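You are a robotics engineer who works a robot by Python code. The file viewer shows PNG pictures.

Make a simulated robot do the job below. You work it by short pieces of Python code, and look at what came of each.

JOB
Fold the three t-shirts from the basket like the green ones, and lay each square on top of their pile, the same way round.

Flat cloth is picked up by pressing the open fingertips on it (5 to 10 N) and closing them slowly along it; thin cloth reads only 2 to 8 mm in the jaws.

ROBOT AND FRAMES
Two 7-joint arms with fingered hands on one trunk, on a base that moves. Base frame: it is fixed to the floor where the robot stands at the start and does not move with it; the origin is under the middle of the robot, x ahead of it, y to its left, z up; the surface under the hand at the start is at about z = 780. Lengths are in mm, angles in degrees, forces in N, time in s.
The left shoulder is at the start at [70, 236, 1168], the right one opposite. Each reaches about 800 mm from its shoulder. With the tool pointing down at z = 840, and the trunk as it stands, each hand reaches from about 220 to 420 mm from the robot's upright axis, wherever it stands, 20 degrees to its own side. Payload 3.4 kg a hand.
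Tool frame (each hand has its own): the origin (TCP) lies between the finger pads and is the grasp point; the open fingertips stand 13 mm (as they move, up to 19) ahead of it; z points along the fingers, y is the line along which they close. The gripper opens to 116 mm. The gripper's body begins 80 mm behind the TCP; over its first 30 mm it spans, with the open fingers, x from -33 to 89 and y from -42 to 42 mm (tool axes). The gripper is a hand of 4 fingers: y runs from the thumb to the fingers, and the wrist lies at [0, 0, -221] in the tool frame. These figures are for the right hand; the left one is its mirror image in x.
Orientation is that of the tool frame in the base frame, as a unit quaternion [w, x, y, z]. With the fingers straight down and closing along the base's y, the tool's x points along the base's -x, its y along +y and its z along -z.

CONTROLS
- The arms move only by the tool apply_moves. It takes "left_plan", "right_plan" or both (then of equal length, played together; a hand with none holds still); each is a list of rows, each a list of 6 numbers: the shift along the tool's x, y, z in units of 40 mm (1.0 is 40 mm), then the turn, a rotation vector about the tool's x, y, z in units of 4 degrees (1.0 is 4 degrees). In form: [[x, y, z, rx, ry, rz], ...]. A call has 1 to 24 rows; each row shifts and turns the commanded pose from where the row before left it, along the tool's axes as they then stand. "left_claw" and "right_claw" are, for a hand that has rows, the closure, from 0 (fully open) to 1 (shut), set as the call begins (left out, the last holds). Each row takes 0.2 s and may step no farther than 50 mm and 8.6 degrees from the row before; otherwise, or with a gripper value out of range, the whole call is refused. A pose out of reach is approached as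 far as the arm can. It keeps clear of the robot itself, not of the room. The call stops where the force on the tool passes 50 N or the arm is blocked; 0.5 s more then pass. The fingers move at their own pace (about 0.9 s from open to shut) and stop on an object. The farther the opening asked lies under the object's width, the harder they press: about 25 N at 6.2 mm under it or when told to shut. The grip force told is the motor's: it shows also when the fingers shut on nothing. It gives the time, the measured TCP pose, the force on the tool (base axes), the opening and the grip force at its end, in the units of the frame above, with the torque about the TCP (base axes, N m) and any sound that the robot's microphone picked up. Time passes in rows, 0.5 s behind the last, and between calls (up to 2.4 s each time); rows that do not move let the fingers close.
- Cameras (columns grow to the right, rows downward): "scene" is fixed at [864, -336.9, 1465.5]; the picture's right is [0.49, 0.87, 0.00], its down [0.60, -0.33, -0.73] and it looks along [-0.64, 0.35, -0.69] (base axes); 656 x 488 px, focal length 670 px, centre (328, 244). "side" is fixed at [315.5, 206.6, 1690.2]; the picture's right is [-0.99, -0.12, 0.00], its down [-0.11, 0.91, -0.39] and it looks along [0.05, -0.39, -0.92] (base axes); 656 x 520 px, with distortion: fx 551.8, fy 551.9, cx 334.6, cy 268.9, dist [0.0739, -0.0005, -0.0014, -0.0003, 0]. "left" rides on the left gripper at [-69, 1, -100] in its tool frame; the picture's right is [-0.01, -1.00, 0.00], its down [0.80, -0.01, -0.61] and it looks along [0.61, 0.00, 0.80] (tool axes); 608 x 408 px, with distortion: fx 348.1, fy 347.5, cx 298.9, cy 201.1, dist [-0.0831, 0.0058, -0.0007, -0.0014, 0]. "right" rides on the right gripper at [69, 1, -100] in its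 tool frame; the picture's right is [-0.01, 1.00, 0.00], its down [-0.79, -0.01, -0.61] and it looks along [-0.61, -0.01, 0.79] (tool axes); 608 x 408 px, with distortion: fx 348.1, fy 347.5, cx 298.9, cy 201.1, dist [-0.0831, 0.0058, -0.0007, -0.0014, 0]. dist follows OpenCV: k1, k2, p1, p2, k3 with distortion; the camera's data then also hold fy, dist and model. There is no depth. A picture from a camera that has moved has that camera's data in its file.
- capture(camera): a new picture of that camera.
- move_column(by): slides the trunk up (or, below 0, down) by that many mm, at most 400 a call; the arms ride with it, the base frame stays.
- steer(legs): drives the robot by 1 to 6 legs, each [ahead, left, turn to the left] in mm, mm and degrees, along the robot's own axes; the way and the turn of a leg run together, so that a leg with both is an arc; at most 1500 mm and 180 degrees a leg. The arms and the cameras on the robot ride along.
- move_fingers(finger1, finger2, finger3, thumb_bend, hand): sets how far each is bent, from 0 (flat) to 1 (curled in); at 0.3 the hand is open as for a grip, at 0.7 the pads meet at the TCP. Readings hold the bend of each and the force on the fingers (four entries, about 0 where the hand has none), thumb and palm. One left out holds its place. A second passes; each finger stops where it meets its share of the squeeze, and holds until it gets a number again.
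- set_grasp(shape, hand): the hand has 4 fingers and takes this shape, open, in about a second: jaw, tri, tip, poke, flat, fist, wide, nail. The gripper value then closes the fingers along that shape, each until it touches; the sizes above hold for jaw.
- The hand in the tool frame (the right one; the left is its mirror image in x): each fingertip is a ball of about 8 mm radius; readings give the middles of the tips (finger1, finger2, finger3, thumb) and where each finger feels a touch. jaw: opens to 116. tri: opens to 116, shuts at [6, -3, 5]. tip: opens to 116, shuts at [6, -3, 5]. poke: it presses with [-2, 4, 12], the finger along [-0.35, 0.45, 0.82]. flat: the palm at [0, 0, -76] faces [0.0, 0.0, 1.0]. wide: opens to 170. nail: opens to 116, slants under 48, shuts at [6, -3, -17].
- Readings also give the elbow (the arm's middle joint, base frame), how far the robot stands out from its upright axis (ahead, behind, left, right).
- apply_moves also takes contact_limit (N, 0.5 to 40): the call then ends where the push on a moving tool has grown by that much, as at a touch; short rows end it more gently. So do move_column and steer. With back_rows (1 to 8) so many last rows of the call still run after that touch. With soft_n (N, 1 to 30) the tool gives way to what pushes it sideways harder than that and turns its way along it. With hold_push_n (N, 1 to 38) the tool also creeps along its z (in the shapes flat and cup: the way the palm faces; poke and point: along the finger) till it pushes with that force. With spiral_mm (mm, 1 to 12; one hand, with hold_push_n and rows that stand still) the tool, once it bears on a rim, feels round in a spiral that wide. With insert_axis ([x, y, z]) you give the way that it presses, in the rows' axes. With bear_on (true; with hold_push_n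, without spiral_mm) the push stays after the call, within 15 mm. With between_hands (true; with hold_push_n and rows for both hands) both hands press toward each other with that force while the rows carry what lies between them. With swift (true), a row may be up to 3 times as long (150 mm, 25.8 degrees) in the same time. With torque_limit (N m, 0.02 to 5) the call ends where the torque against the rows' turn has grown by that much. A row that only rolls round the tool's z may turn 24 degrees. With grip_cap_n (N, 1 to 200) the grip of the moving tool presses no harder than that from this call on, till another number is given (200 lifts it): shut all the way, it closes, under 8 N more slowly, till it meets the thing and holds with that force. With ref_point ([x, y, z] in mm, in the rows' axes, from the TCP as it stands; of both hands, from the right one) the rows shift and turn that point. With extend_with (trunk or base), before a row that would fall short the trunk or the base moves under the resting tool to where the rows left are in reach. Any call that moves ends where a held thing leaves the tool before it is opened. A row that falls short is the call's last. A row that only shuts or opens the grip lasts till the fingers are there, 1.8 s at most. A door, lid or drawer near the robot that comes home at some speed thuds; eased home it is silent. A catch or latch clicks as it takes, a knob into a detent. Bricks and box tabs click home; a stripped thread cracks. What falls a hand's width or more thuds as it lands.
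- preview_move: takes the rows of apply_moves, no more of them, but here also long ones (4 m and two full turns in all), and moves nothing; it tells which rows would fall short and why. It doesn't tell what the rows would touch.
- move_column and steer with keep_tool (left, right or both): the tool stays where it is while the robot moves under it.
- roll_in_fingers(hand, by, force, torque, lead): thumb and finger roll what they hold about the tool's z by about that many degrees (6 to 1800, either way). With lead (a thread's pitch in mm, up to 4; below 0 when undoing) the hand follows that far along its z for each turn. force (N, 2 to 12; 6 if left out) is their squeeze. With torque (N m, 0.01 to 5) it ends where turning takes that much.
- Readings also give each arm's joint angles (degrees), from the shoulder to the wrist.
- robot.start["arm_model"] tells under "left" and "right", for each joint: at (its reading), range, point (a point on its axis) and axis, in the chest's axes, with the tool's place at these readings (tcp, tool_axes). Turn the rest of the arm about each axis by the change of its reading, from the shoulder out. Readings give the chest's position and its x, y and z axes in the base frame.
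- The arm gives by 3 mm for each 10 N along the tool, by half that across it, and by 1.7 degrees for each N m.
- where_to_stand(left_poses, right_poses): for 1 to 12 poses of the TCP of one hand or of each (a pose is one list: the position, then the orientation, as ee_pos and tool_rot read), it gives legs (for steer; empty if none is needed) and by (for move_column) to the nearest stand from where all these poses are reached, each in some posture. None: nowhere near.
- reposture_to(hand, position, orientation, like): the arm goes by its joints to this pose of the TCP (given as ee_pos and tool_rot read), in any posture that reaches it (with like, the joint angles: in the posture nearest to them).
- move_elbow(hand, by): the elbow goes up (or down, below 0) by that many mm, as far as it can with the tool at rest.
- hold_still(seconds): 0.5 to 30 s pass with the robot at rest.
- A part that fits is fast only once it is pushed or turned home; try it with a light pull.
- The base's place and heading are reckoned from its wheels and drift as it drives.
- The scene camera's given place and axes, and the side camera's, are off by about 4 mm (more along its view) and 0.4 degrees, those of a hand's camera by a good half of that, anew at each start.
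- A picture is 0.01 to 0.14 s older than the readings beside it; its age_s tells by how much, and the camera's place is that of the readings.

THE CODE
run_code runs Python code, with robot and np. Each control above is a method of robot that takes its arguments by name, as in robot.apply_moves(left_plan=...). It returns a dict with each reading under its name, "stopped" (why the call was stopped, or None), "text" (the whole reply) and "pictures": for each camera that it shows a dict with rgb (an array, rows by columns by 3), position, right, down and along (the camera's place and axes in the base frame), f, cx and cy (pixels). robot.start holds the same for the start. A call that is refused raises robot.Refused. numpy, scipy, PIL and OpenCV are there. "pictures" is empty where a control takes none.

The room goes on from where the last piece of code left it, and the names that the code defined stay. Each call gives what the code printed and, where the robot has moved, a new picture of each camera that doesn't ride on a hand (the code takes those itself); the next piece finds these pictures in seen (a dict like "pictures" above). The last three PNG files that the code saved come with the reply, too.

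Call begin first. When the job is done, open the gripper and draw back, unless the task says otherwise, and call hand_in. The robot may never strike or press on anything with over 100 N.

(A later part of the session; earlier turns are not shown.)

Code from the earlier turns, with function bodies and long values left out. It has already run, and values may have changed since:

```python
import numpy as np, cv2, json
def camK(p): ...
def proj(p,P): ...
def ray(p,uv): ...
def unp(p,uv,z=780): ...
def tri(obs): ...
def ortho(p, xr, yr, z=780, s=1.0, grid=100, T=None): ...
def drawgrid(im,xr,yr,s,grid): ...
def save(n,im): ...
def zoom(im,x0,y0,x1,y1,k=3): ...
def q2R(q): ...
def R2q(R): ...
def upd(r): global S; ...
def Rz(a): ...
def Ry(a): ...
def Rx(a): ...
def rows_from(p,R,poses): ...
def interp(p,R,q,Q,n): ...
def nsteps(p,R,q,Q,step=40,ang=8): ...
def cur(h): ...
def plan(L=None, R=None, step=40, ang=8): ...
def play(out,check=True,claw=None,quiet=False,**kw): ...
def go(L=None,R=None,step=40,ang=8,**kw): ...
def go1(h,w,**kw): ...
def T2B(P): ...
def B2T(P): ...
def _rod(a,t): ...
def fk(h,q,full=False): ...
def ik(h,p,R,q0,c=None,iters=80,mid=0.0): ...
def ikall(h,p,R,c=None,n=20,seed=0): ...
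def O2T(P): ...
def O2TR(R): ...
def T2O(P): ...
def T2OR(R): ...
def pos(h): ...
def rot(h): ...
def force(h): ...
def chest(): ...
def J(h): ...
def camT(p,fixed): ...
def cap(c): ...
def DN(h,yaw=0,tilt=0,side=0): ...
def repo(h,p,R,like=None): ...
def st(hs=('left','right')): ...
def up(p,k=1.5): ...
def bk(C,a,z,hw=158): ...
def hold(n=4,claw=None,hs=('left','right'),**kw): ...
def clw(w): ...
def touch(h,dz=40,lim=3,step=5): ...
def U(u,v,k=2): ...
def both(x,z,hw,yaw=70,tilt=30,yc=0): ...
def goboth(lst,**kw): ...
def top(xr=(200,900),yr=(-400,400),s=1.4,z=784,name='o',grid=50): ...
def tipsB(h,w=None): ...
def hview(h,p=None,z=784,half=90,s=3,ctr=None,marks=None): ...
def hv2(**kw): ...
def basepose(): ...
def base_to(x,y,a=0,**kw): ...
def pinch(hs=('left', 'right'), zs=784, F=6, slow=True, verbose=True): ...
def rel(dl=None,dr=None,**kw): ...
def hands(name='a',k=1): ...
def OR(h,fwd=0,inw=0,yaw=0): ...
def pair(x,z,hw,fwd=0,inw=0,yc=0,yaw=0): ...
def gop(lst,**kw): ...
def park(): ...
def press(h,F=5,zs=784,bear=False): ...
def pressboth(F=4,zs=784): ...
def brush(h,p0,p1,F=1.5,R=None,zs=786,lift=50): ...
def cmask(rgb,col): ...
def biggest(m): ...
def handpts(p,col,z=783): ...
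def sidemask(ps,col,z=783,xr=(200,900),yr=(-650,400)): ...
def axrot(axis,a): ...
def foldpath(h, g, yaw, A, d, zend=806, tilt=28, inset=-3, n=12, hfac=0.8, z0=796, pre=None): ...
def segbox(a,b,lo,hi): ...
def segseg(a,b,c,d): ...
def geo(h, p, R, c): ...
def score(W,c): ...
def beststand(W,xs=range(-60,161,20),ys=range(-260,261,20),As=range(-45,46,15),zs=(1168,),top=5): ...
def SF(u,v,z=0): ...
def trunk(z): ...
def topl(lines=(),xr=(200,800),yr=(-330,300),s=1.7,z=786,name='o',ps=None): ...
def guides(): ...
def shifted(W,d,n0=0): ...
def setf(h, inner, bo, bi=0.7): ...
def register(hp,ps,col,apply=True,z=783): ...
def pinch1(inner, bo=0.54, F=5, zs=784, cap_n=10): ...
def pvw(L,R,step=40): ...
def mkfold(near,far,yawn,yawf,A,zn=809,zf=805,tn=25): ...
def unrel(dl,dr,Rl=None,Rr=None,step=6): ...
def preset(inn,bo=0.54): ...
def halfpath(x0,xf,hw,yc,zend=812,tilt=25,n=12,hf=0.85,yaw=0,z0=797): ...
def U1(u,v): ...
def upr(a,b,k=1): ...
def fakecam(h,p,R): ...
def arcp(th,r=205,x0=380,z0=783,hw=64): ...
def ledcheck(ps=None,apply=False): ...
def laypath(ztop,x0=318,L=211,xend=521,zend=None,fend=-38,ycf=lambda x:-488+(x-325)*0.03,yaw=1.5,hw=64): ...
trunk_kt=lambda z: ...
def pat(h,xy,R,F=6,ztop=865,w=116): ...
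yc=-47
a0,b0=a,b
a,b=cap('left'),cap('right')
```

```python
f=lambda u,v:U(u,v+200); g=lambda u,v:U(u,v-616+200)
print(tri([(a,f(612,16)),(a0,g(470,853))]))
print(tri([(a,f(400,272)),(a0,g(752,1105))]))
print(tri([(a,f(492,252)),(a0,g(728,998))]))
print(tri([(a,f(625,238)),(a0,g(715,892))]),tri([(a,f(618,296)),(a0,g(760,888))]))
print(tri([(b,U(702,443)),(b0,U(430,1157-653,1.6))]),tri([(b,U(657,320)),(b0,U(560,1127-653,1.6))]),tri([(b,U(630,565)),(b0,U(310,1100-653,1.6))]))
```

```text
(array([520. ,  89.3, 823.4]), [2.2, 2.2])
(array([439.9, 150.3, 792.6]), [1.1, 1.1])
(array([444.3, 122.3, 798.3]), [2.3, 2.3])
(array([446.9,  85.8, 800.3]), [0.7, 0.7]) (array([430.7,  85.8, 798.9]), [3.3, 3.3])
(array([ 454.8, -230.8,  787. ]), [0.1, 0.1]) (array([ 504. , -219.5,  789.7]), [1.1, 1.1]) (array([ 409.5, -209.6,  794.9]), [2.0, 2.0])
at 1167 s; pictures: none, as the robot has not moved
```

```python
go(L=([497,95,860],DN('left',0,0)),R=([453,-245,850],OR('right')),claw={'left':clw(36),'right':clw(28)})
go(L=([497,95,816],None),R=([453,-245,812],None),step=10)
st();hands('a');hv2(half=60,s=4,z=788)
```

```text
left p [495.7  94.5 812.7] z [-0.0, -0.0, -1.0] y [-0.0, -1.0, 0.0] F [ 0.1 -0.4  0. ] w 34.7 gf 0.1 J [79, 42, -103, 108, 76, -74, -21]
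right p [ 453.1 -242.7  811.9] z [-0.01, 0.0, -1.0] y [-1.0, 0.0, 0.01] F [-0.4  0.4  0.2] w 26.8 gf 0.0 J [78, 58, -104, 121, 72, -73, -113]
t 1172.4 base [ 78.5 -43.6] 0.6 chest [  81.7  -45.6 1174.6] stopped None
at 1173 s; pictures: scene, side, a.png, h.png
```

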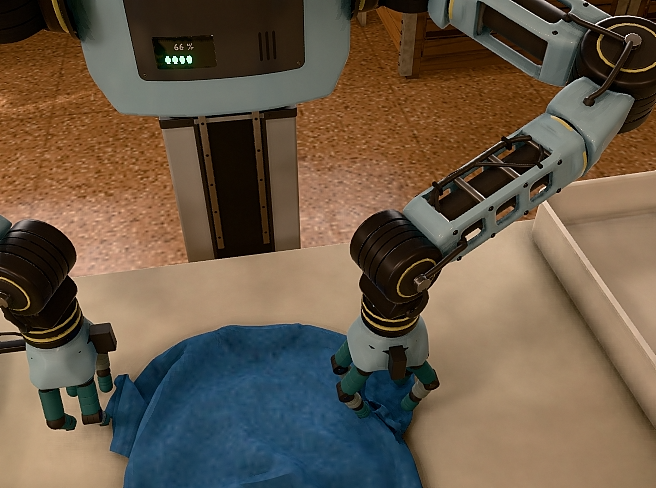

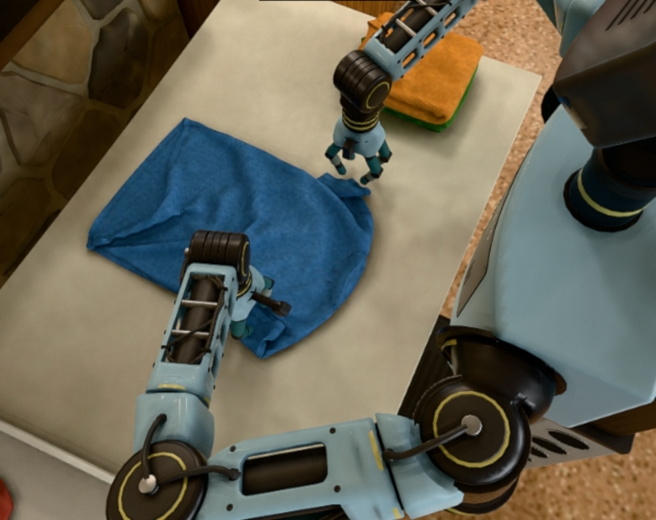

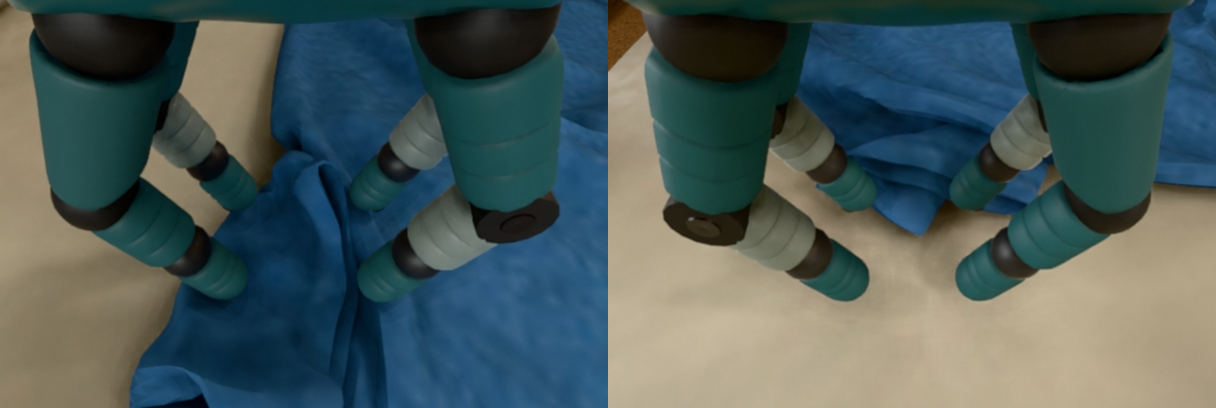

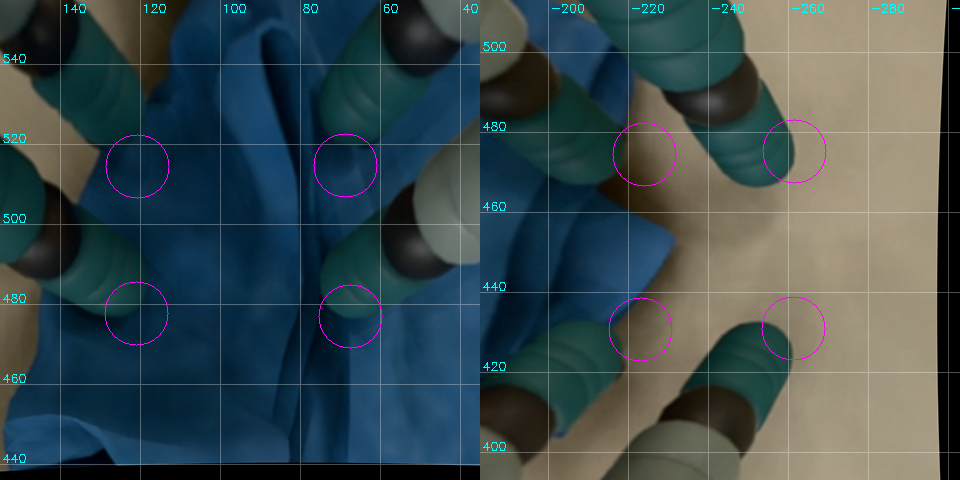

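```python
go(R=(pos('right')+[0,4,-6],None),step=10)
hold(5,None,hs=['right'],hold_push_n=6)
print(pos('right'),force('right'))
hold(8,1.0,hs=['right'],hold_push_n=6,grip_cap_n=10)
hold(8,1.0,hs=['left'],grip_cap_n=10)
rel([0,15,25],[0,-10,25],step=8)
st();hands('a')
```

```text
[ 452.5 -238.   796.8] [ 0.4  0.7 -0.2]
left p [497.1 110.  838.8] z [-0.0, -0.0, -1.0] y [-0.0, -1.0, 0.0] F [-0.1 -0.3 -0.2] w 0.0 gf 9.9 J [82, 46, -101, 112, 79, -77, -23]
right p [ 452.8 -247.6  819.1] z [-0.0, 0.0, -1.0] y [-1.0, 0.0, 0.0] F [-0.1  0.1 -0.5] w 0.0 gf 10.0 J [79, 60, -103, 122, 74, -74, -114]
t 1180.9 base [ 78.5 -43.6] 0.6 chest [  81.3  -46.4 1167.6] stopped None
at 1181 s; pictures: scene, side, a.png
```

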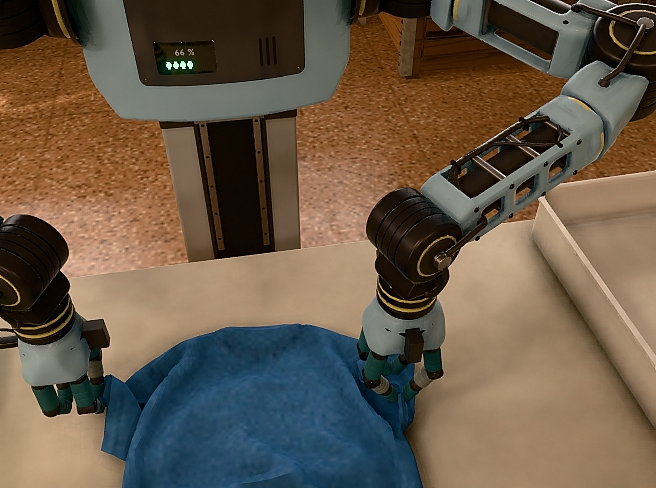

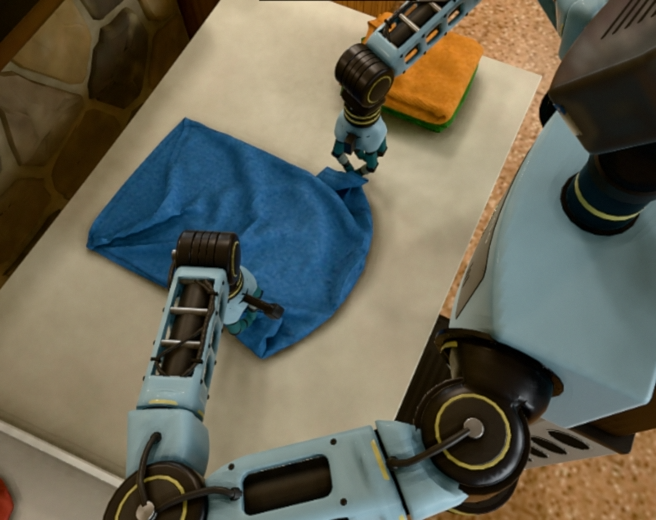

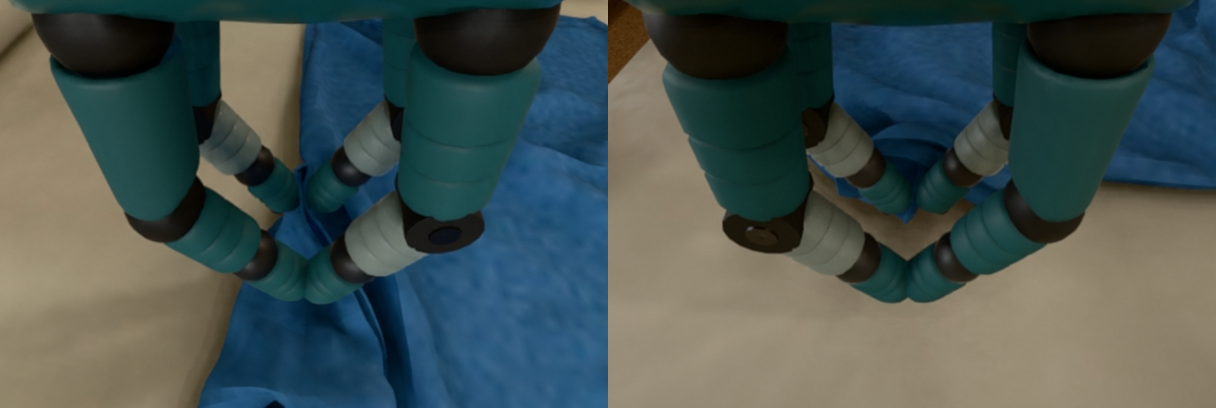

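```python
go(L=[([500,150,845],None),([500,190,830],None)],R=[([435,-280,835],None),([410,-315,830],None)],step=10,contact_limit=8)
st();top(xr=(200,900),yr=(-400,300),s=1.4)
```

```text
left p [499.4 189.9 830.4] z [-0.0, 0.0, -1.0] y [-0.0, -1.0, -0.0] F [-0.9 -2.4  0.4] w 0.0 gf 9.9 J [81, 60, -101, 113, 78, -75, -35]
right p [ 409.  -315.3  829.5] z [-0.0, 0.01, -1.0] y [-1.0, 0.0, 0.0] F [0.4 2.6 0.4] w 0.0 gf 10.4 J [79, 78, -104, 133, 72, -74, -123]
t 1187.2 base [ 78.5 -43.6] 0.6 chest [  81.1  -45.4 1167.1] stopped None
at 1187 s; pictures: scene, side, o.png
```

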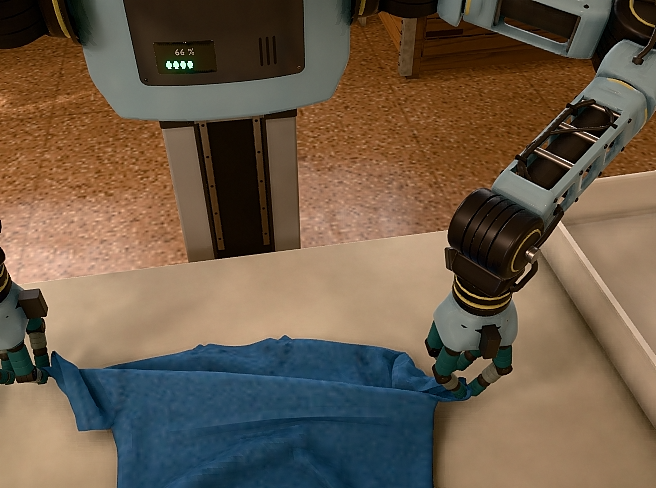

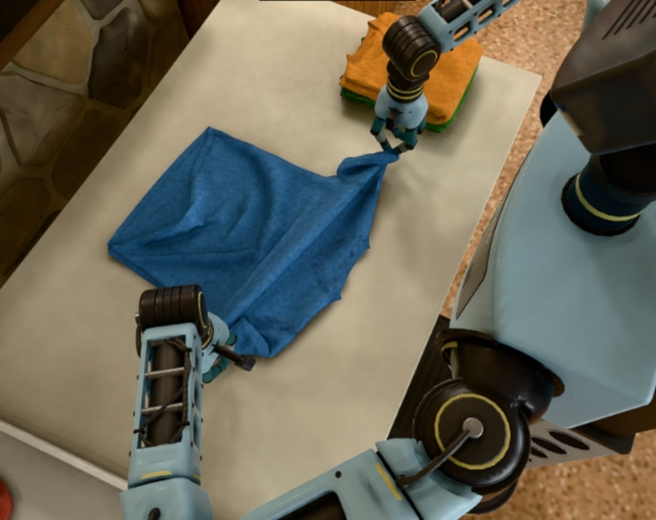

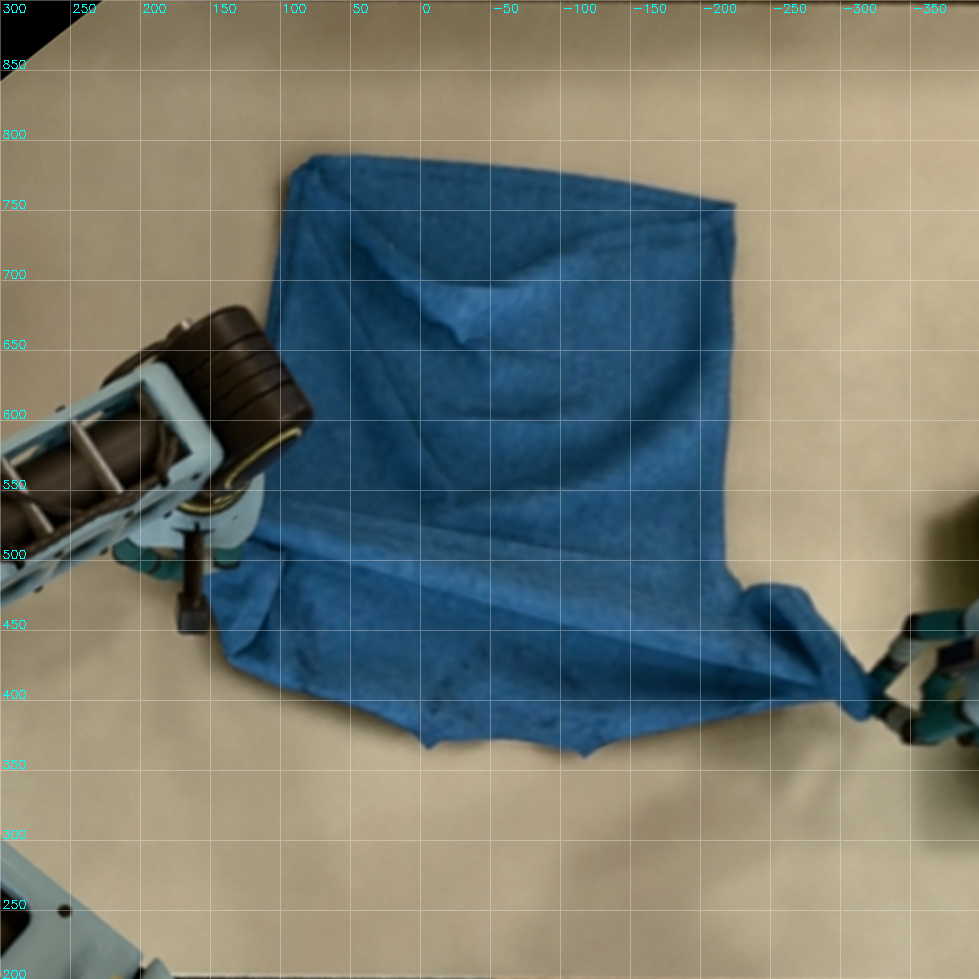

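```python
go(L=([495,188,806],None),R=([403,-308,804],None),step=8)
hold(4,clw(40))
rel([0,12,10],[0,-12,10],step=8,quiet=True)
rel([0,0,60],[0,0,60],step=20,quiet=True)
gop([(440,900,250,0,0,-55)],claw=0)
a,b=cap('left'),cap('right')
save('h',np.hstack([hview('left',a,half=110,s=3,ctr=(450,130),marks=[],z=790),hview('right',b,half=110,s=3,ctr=(440,-240),marks=[],z=790)]))
base_to(20,-47,0);park()
ps=top(xr=(200,900),yr=(-400,300),s=1.4)
```

```text
at 1202 s; pictures: scene, side, h.png, o.png
```

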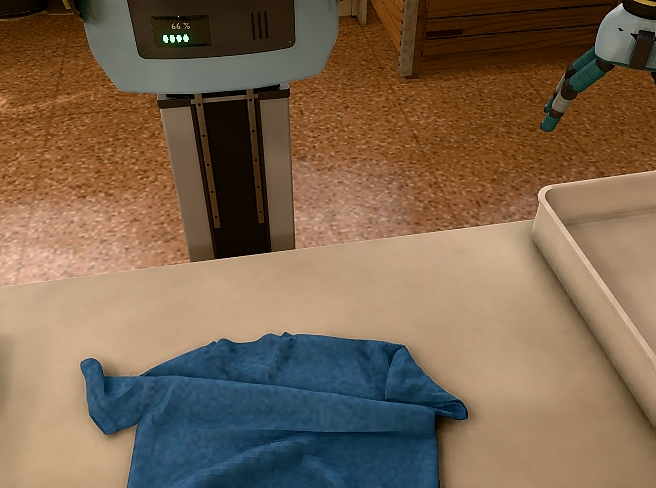

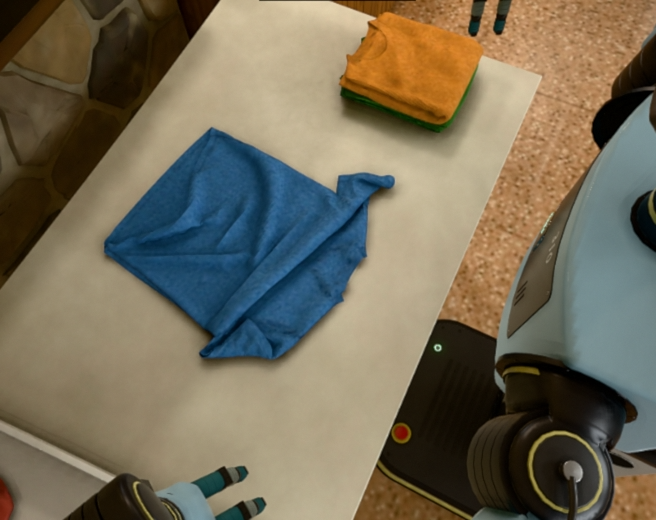

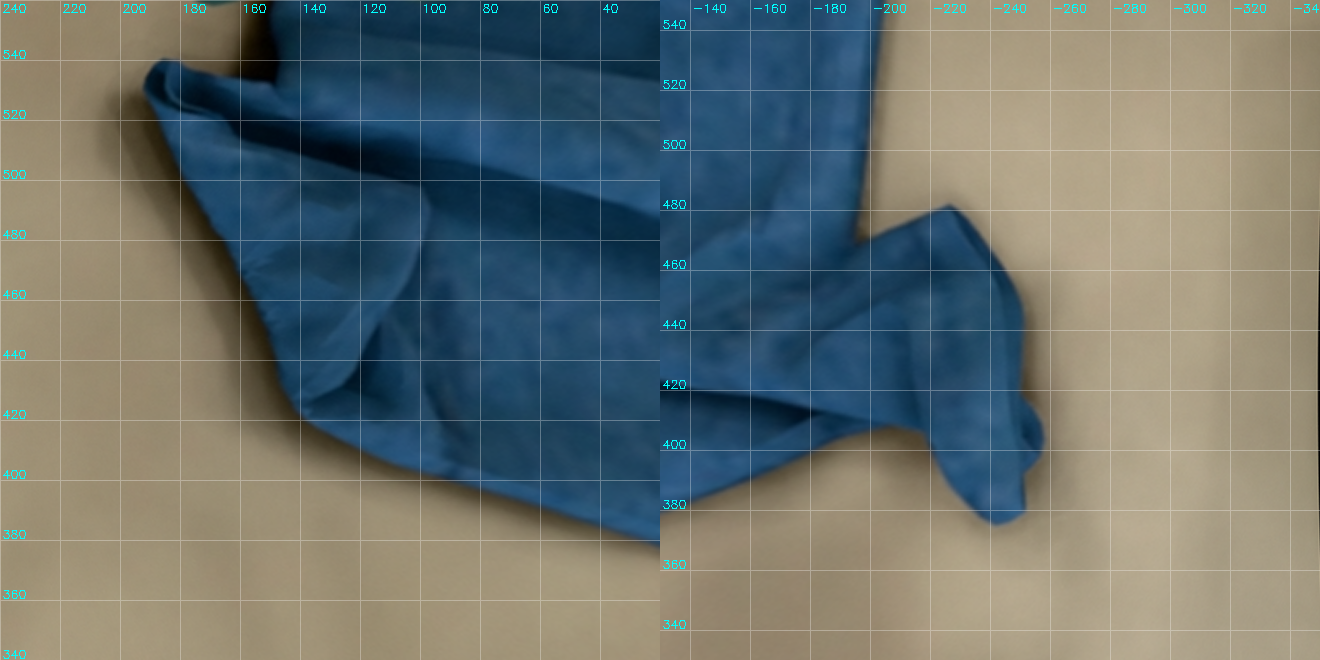

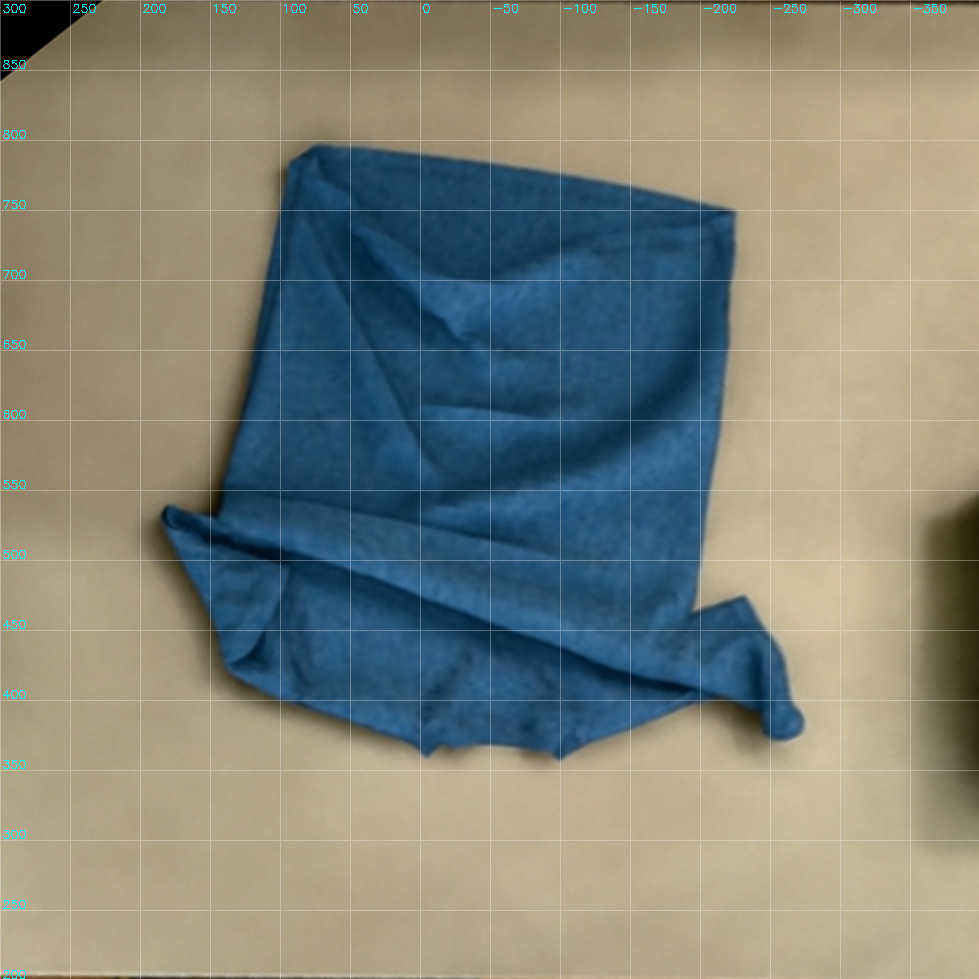

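```python
go(L=([415,72,900],OR('left',0,0,-20)),R=([412,-165,900],OR('right',0,0,23)))
inn={'left':'t','right':'t'}
preset(inn,0.52)
go(L=([415,72,822],None),R=([412,-165,822],None),step=20)
st();hv2(z=788);hands('a')
```

```text
left p [415.4  71.  822.2] z [-0.0, 0.0, -1.0] y [-0.94, 0.34, 0.0] F [-0.   0.8  0.6] w 27.1 gf 0.1 J [76, 41, -98, 113, 73, -79, -125]
right p [ 412.4 -168.1  822.9] z [-0.0, -0.0, -1.0] y [-0.92, -0.39, 0.0] F [0.1 0.8 0.2] w 26.9 gf 0.0 J [75, 42, -97, 114, 73, -79, -128]
t 1210.8 base [ 17.1 -52.8] 1.1 chest [  22.8  -48.8 1169.3] stopped None
at 1211 s; pictures: scene, side, h.png, a.png
```

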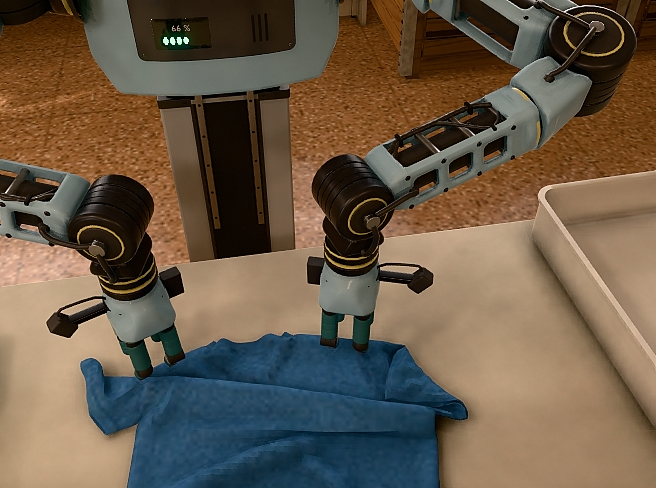

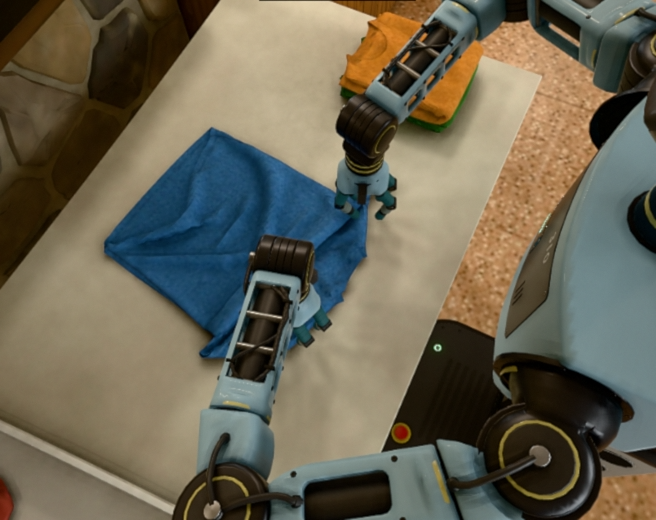

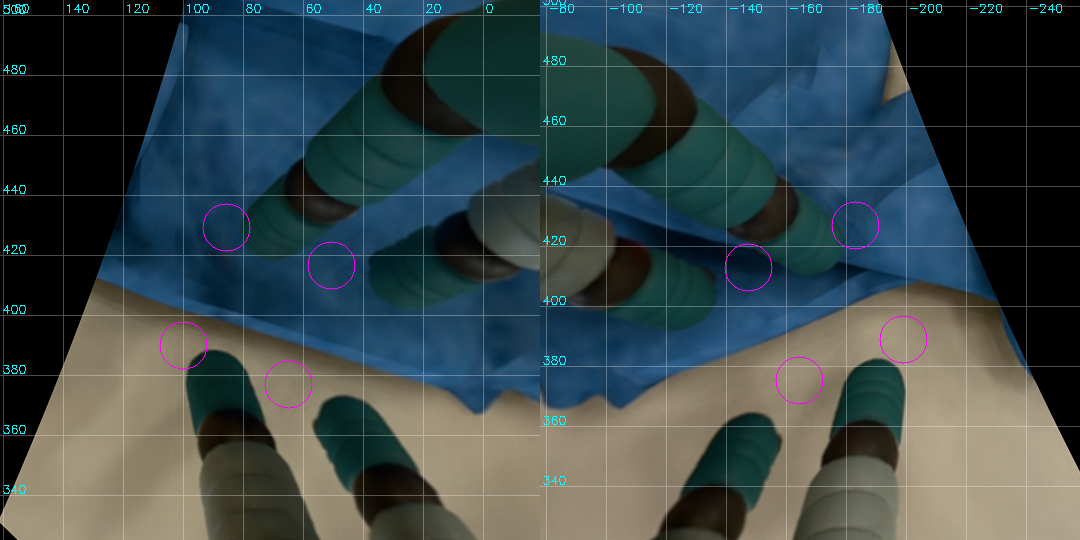

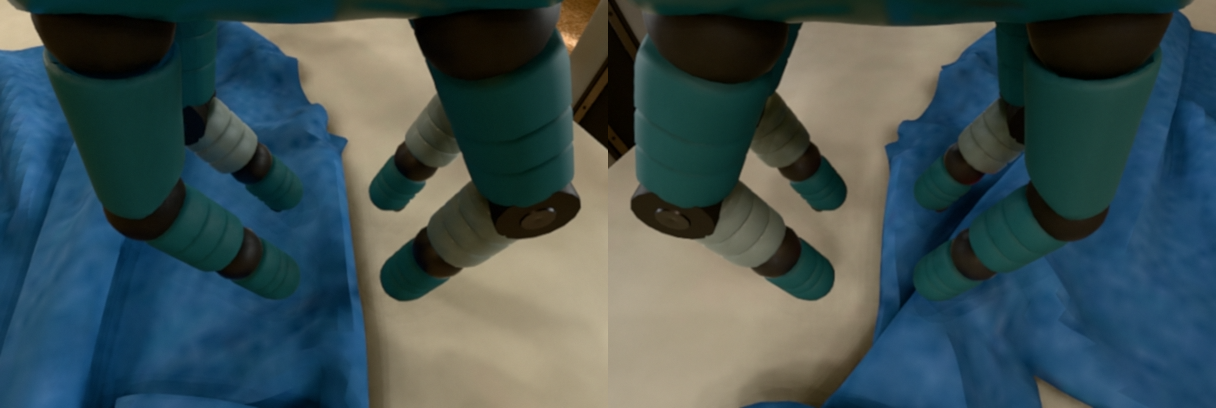

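```python
go(L=([411,66,822],None),R=([396,-143,822],None),step=20)
pinch1(inn,F=7)
rel([0,0,25],[0,0,25],step=10)
hands('a')
go(L=([335,66,825],OR('left',0,0,-20)),R=([315,-150,825],OR('right',0,0,20)),step=12,contact_limit=8)
st();top(xr=(200,900),yr=(-400,300),s=1.4)
```

```text
pressed {'left': (795.0, 5.2), 'right': (796.4, 6.2)} {'left': (0.2, [408.7, 67.2, 795.3]), 'right': (0.0, [395.2, -140.2, 794.9])}
left p [334.4  69.2 822.2] z [-0.01, -0.0, -1.0] y [-0.94, 0.35, 0.01] F [-0.4 -0.  -0.1] w 0.2 gf 10.0 J [73, 46, -100, 130, 67, -81, -114]
right p [ 312.7 -149.6  828.3] z [0.0, 0.0, -1.0] y [-0.94, -0.34, -0.0] F [-0.3 -0.8 -0.7] w 0.0 gf 9.8 J [72, 43, -99, 133, 65, -83, -108]
t 1223.2 base [ 17.1 -52.8] 1.1 chest [  23.2  -48.2 1169.6] stopped None
at 1223 s; pictures: scene, side, a.png, o.png
```

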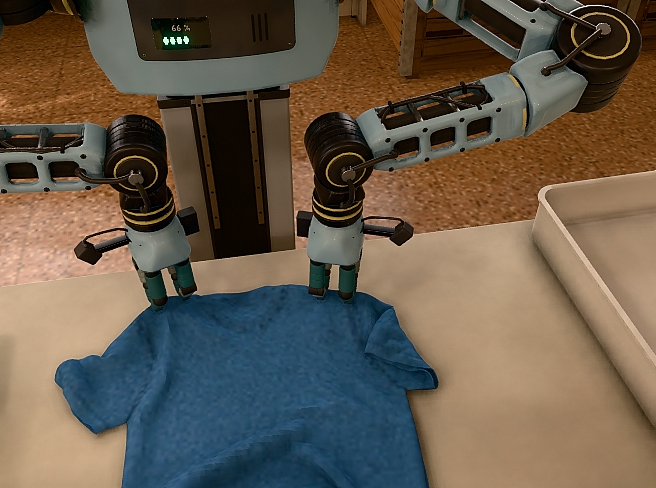

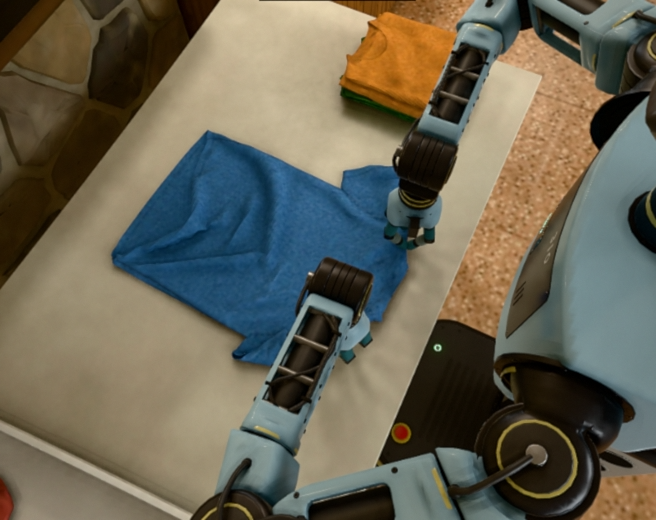

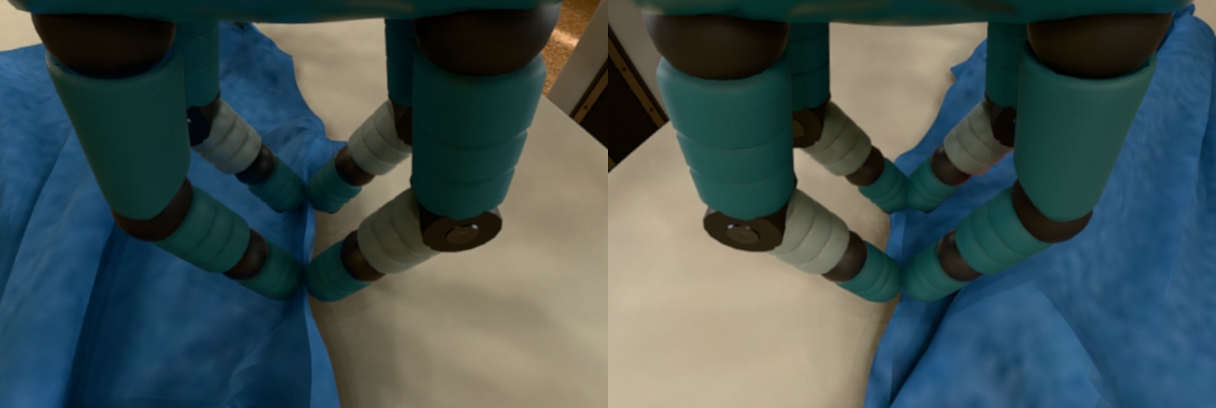

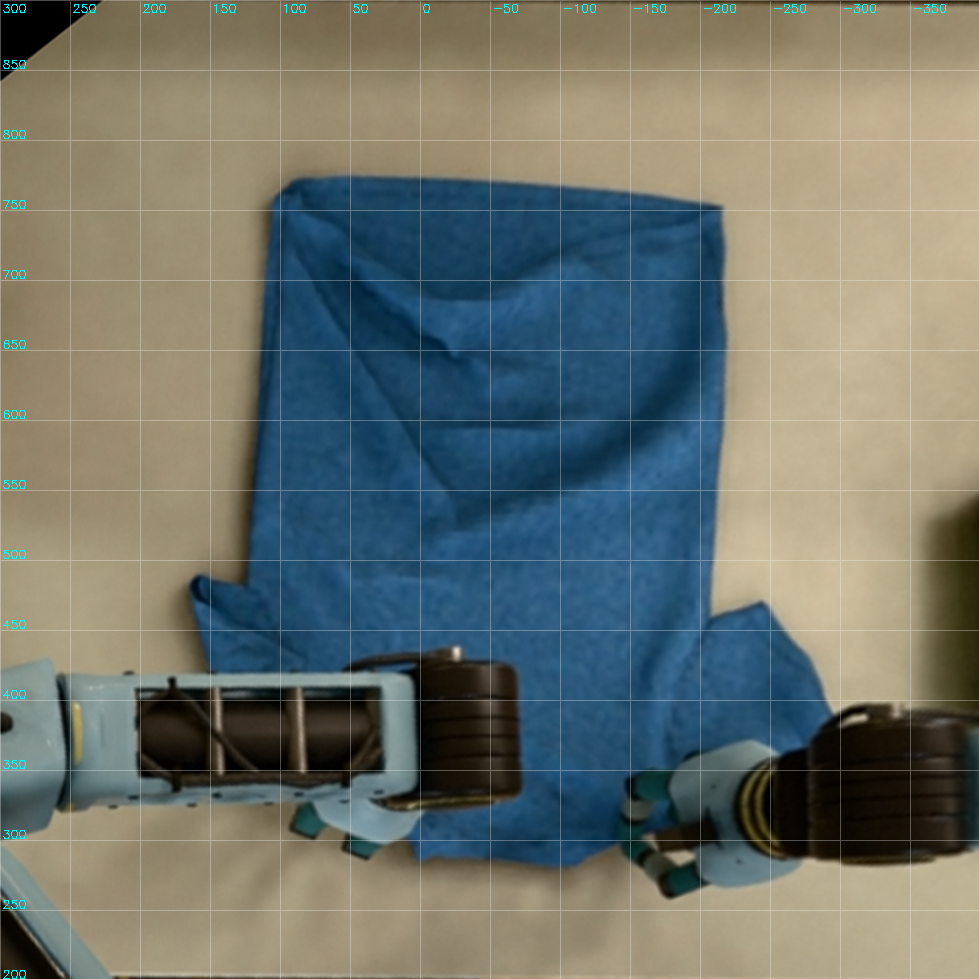

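```python
base_to(-45,-50,0)
go(L=([272,66,805],None),R=([260,-153,805],None),step=10)
for h in ('left','right'): setf(h,'f',0.6)
unrel([-18,6,3],[-18,-6,3])
rel([0,0,60],[0,0,60],step=15,quiet=True)
gop([(380,930,150,10,0,-50)],claw=0)
base_to(120,-50,0)
gop([(630,880,110,0,0,-50)])
a,b=hands('a')
save('h',np.hstack([hview('left',a,half=130,s=2.5,ctr=(620,0),marks=[],z=790),hview('right',b,half=130,s=2.5,ctr=(620,-100),marks=[],z=790)]))
```

```text
stopped in row 4 (right hand): the held thing left the tool; the commanded pose is now the measured one
at 1238 s; pictures: scene, side, a.png, h.png
```

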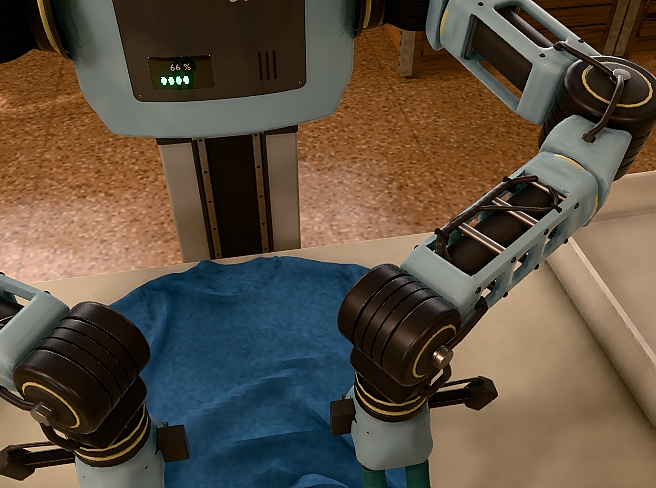

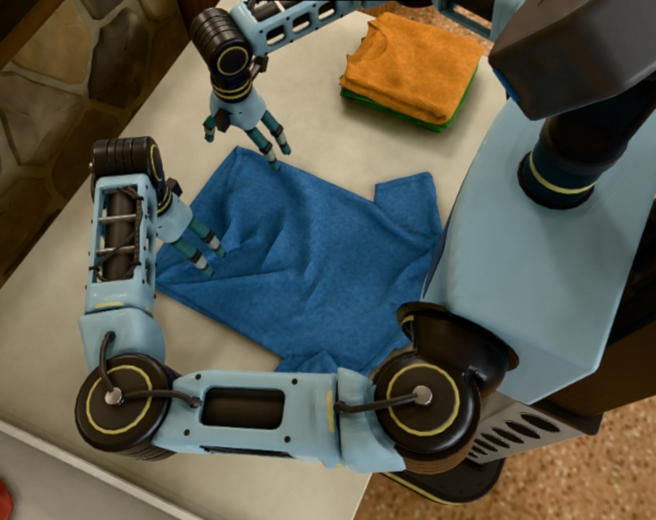

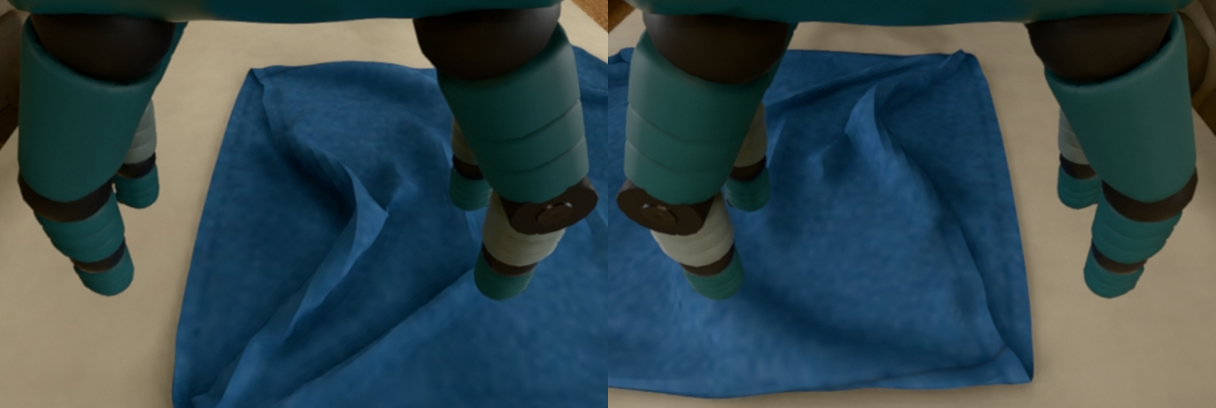

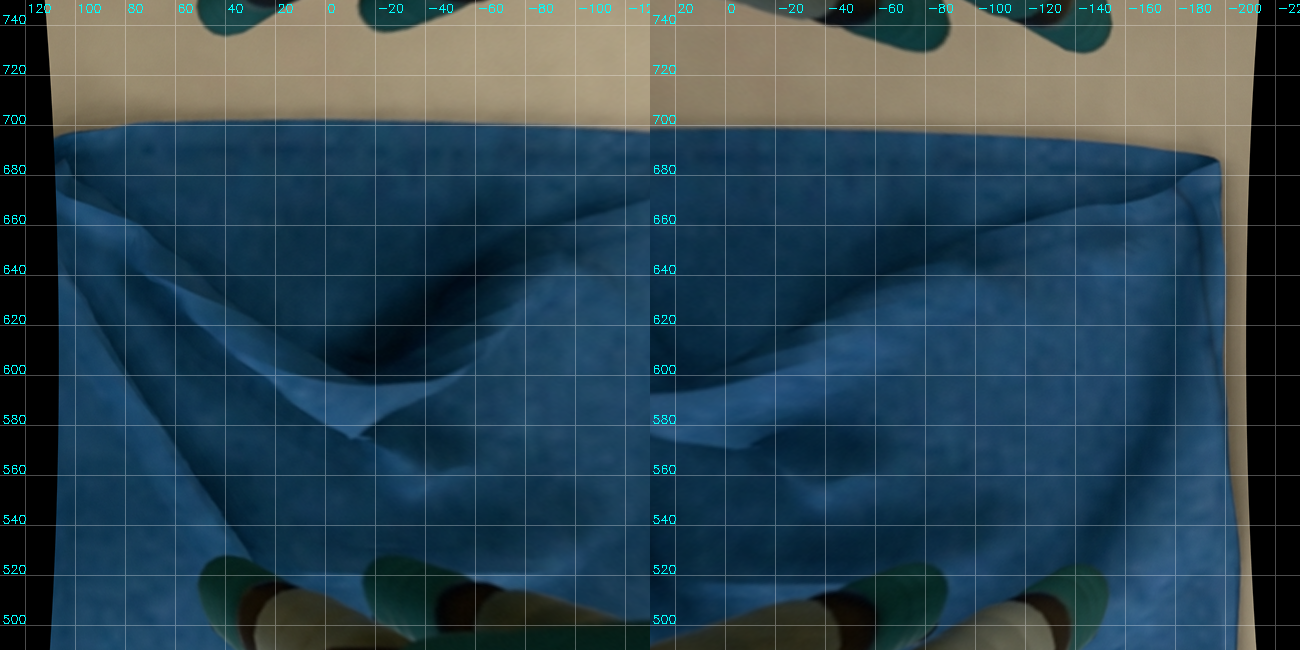

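```python
print(tri([(a,U1(388,213)),(b,U1(237,130))]))
save('a',np.hstack([zoom(up(a,1),220,60,470,360,2.6),zoom(up(b,1),170,30,420,330,2.6)]))
```

```text
(array([573.8, -10. , 792.9]), [1.7, 1.7])
at 1238 s; pictures: a.png
```

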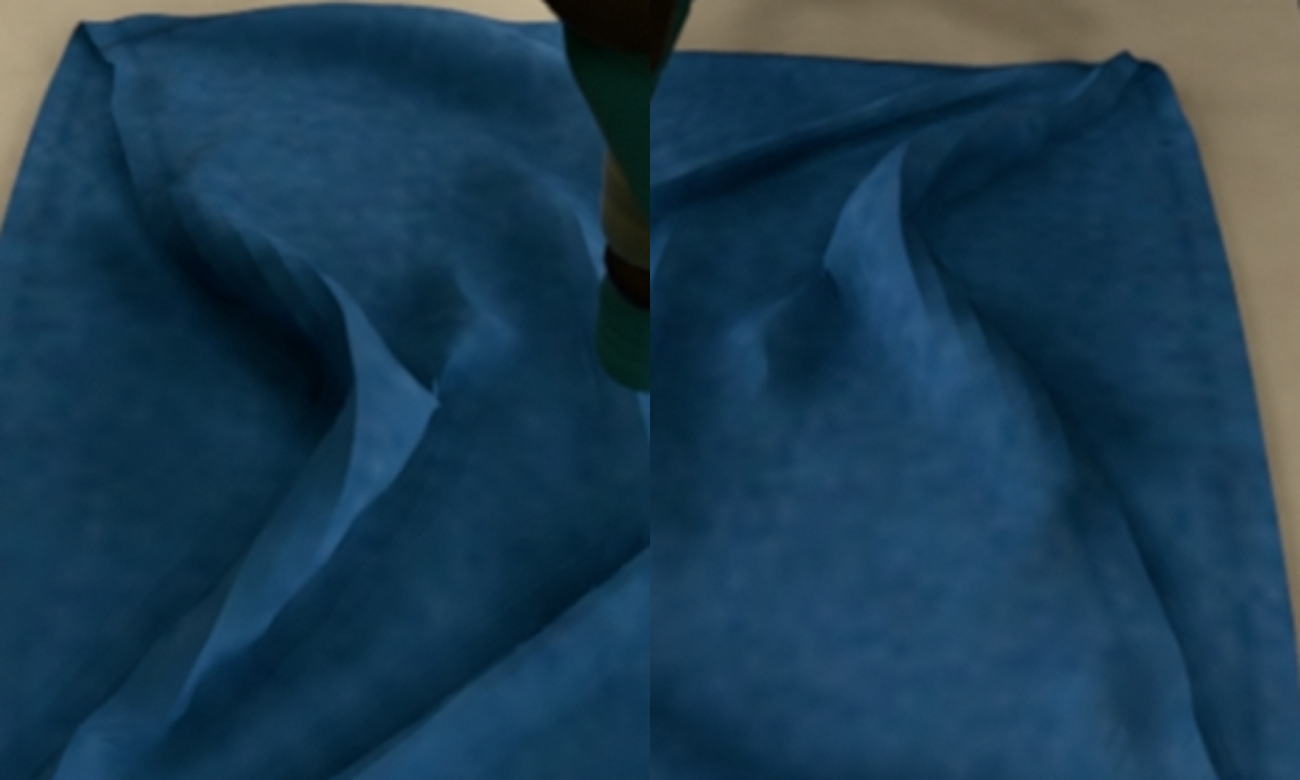

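```python
go(R=([560,-290,900],OR('right')))
go(L=([598,-18,840],OR('left')),claw=clw(36))
go(L=([598,-18,801],None),step=8,contact_limit=4)
p1=cap('left')
hold(9,1.0,hs=['left'],grip_cap_n=10)
p2=cap('left')
go(L=([615,-20,835],None),step=8)
p3=cap('left');st(['left'])
save('a',np.hstack([up(p,1)[100:,100:500] for p in (p1,p2,p3)]))
```

```text
left p [615.5 -18.2 835.2] z [0.0, 0.0, -1.0] y [-1.0, 0.01, -0.0] F [ 0.   0.2 -0.3] w 0.0 gf 9.3 J [76, 17, -90, 80, 77, -83, -117]
t 1247.9 base [122.4 -50.7] 0.9 chest [ 124.5  -51.8 1165.9] stopped None
at 1248 s; pictures: scene, side, a.png
```

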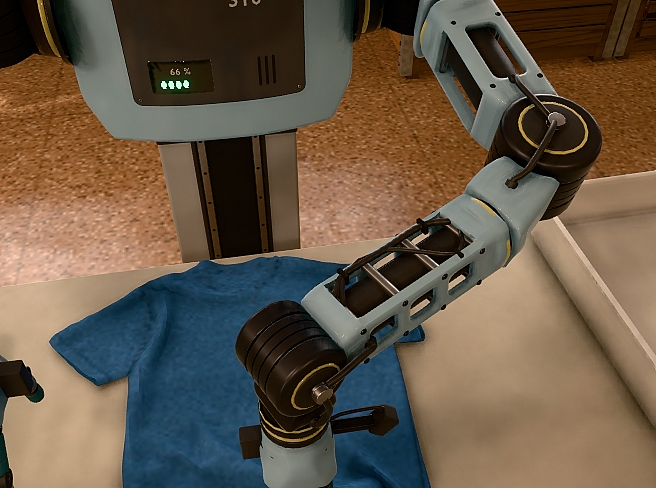

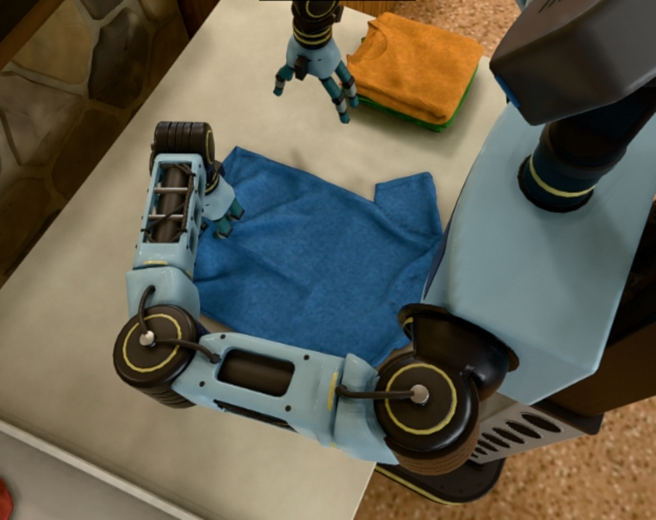

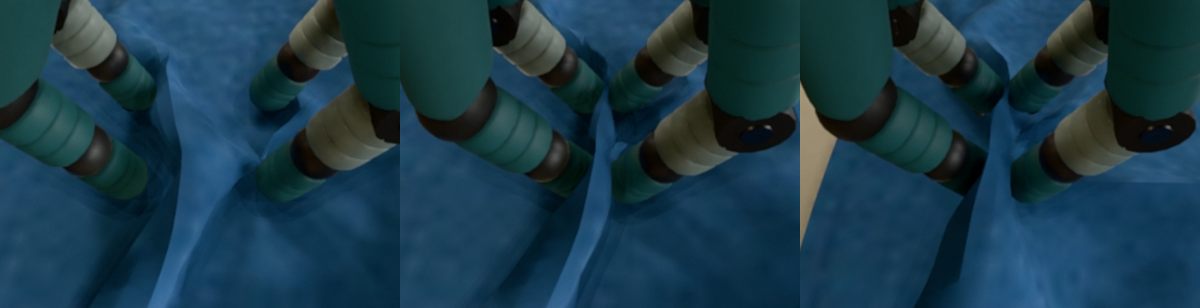

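```python
go(L=[([655,-20,830],None),([675,-20,815],None)],step=8,contact_limit=4)
st(['left']);a,b=hands('a');top(xr=(200,900),yr=(-400,300),s=1.4)
```

```text
left p [673.8 -20.8 813.7] z [0.0, 0.0, -1.0] y [-1.0, 0.01, -0.0] F [0.3 0.2 0.1] w 0.0 gf 10.3 J [74, 7, -89, 56, 78, -80, -130]
t 1252.6 base [122.5 -50.6] 0.9 chest [ 124.5  -52.  1165.9] stopped None
at 1253 s; pictures: scene, side, a.png, o.png
```

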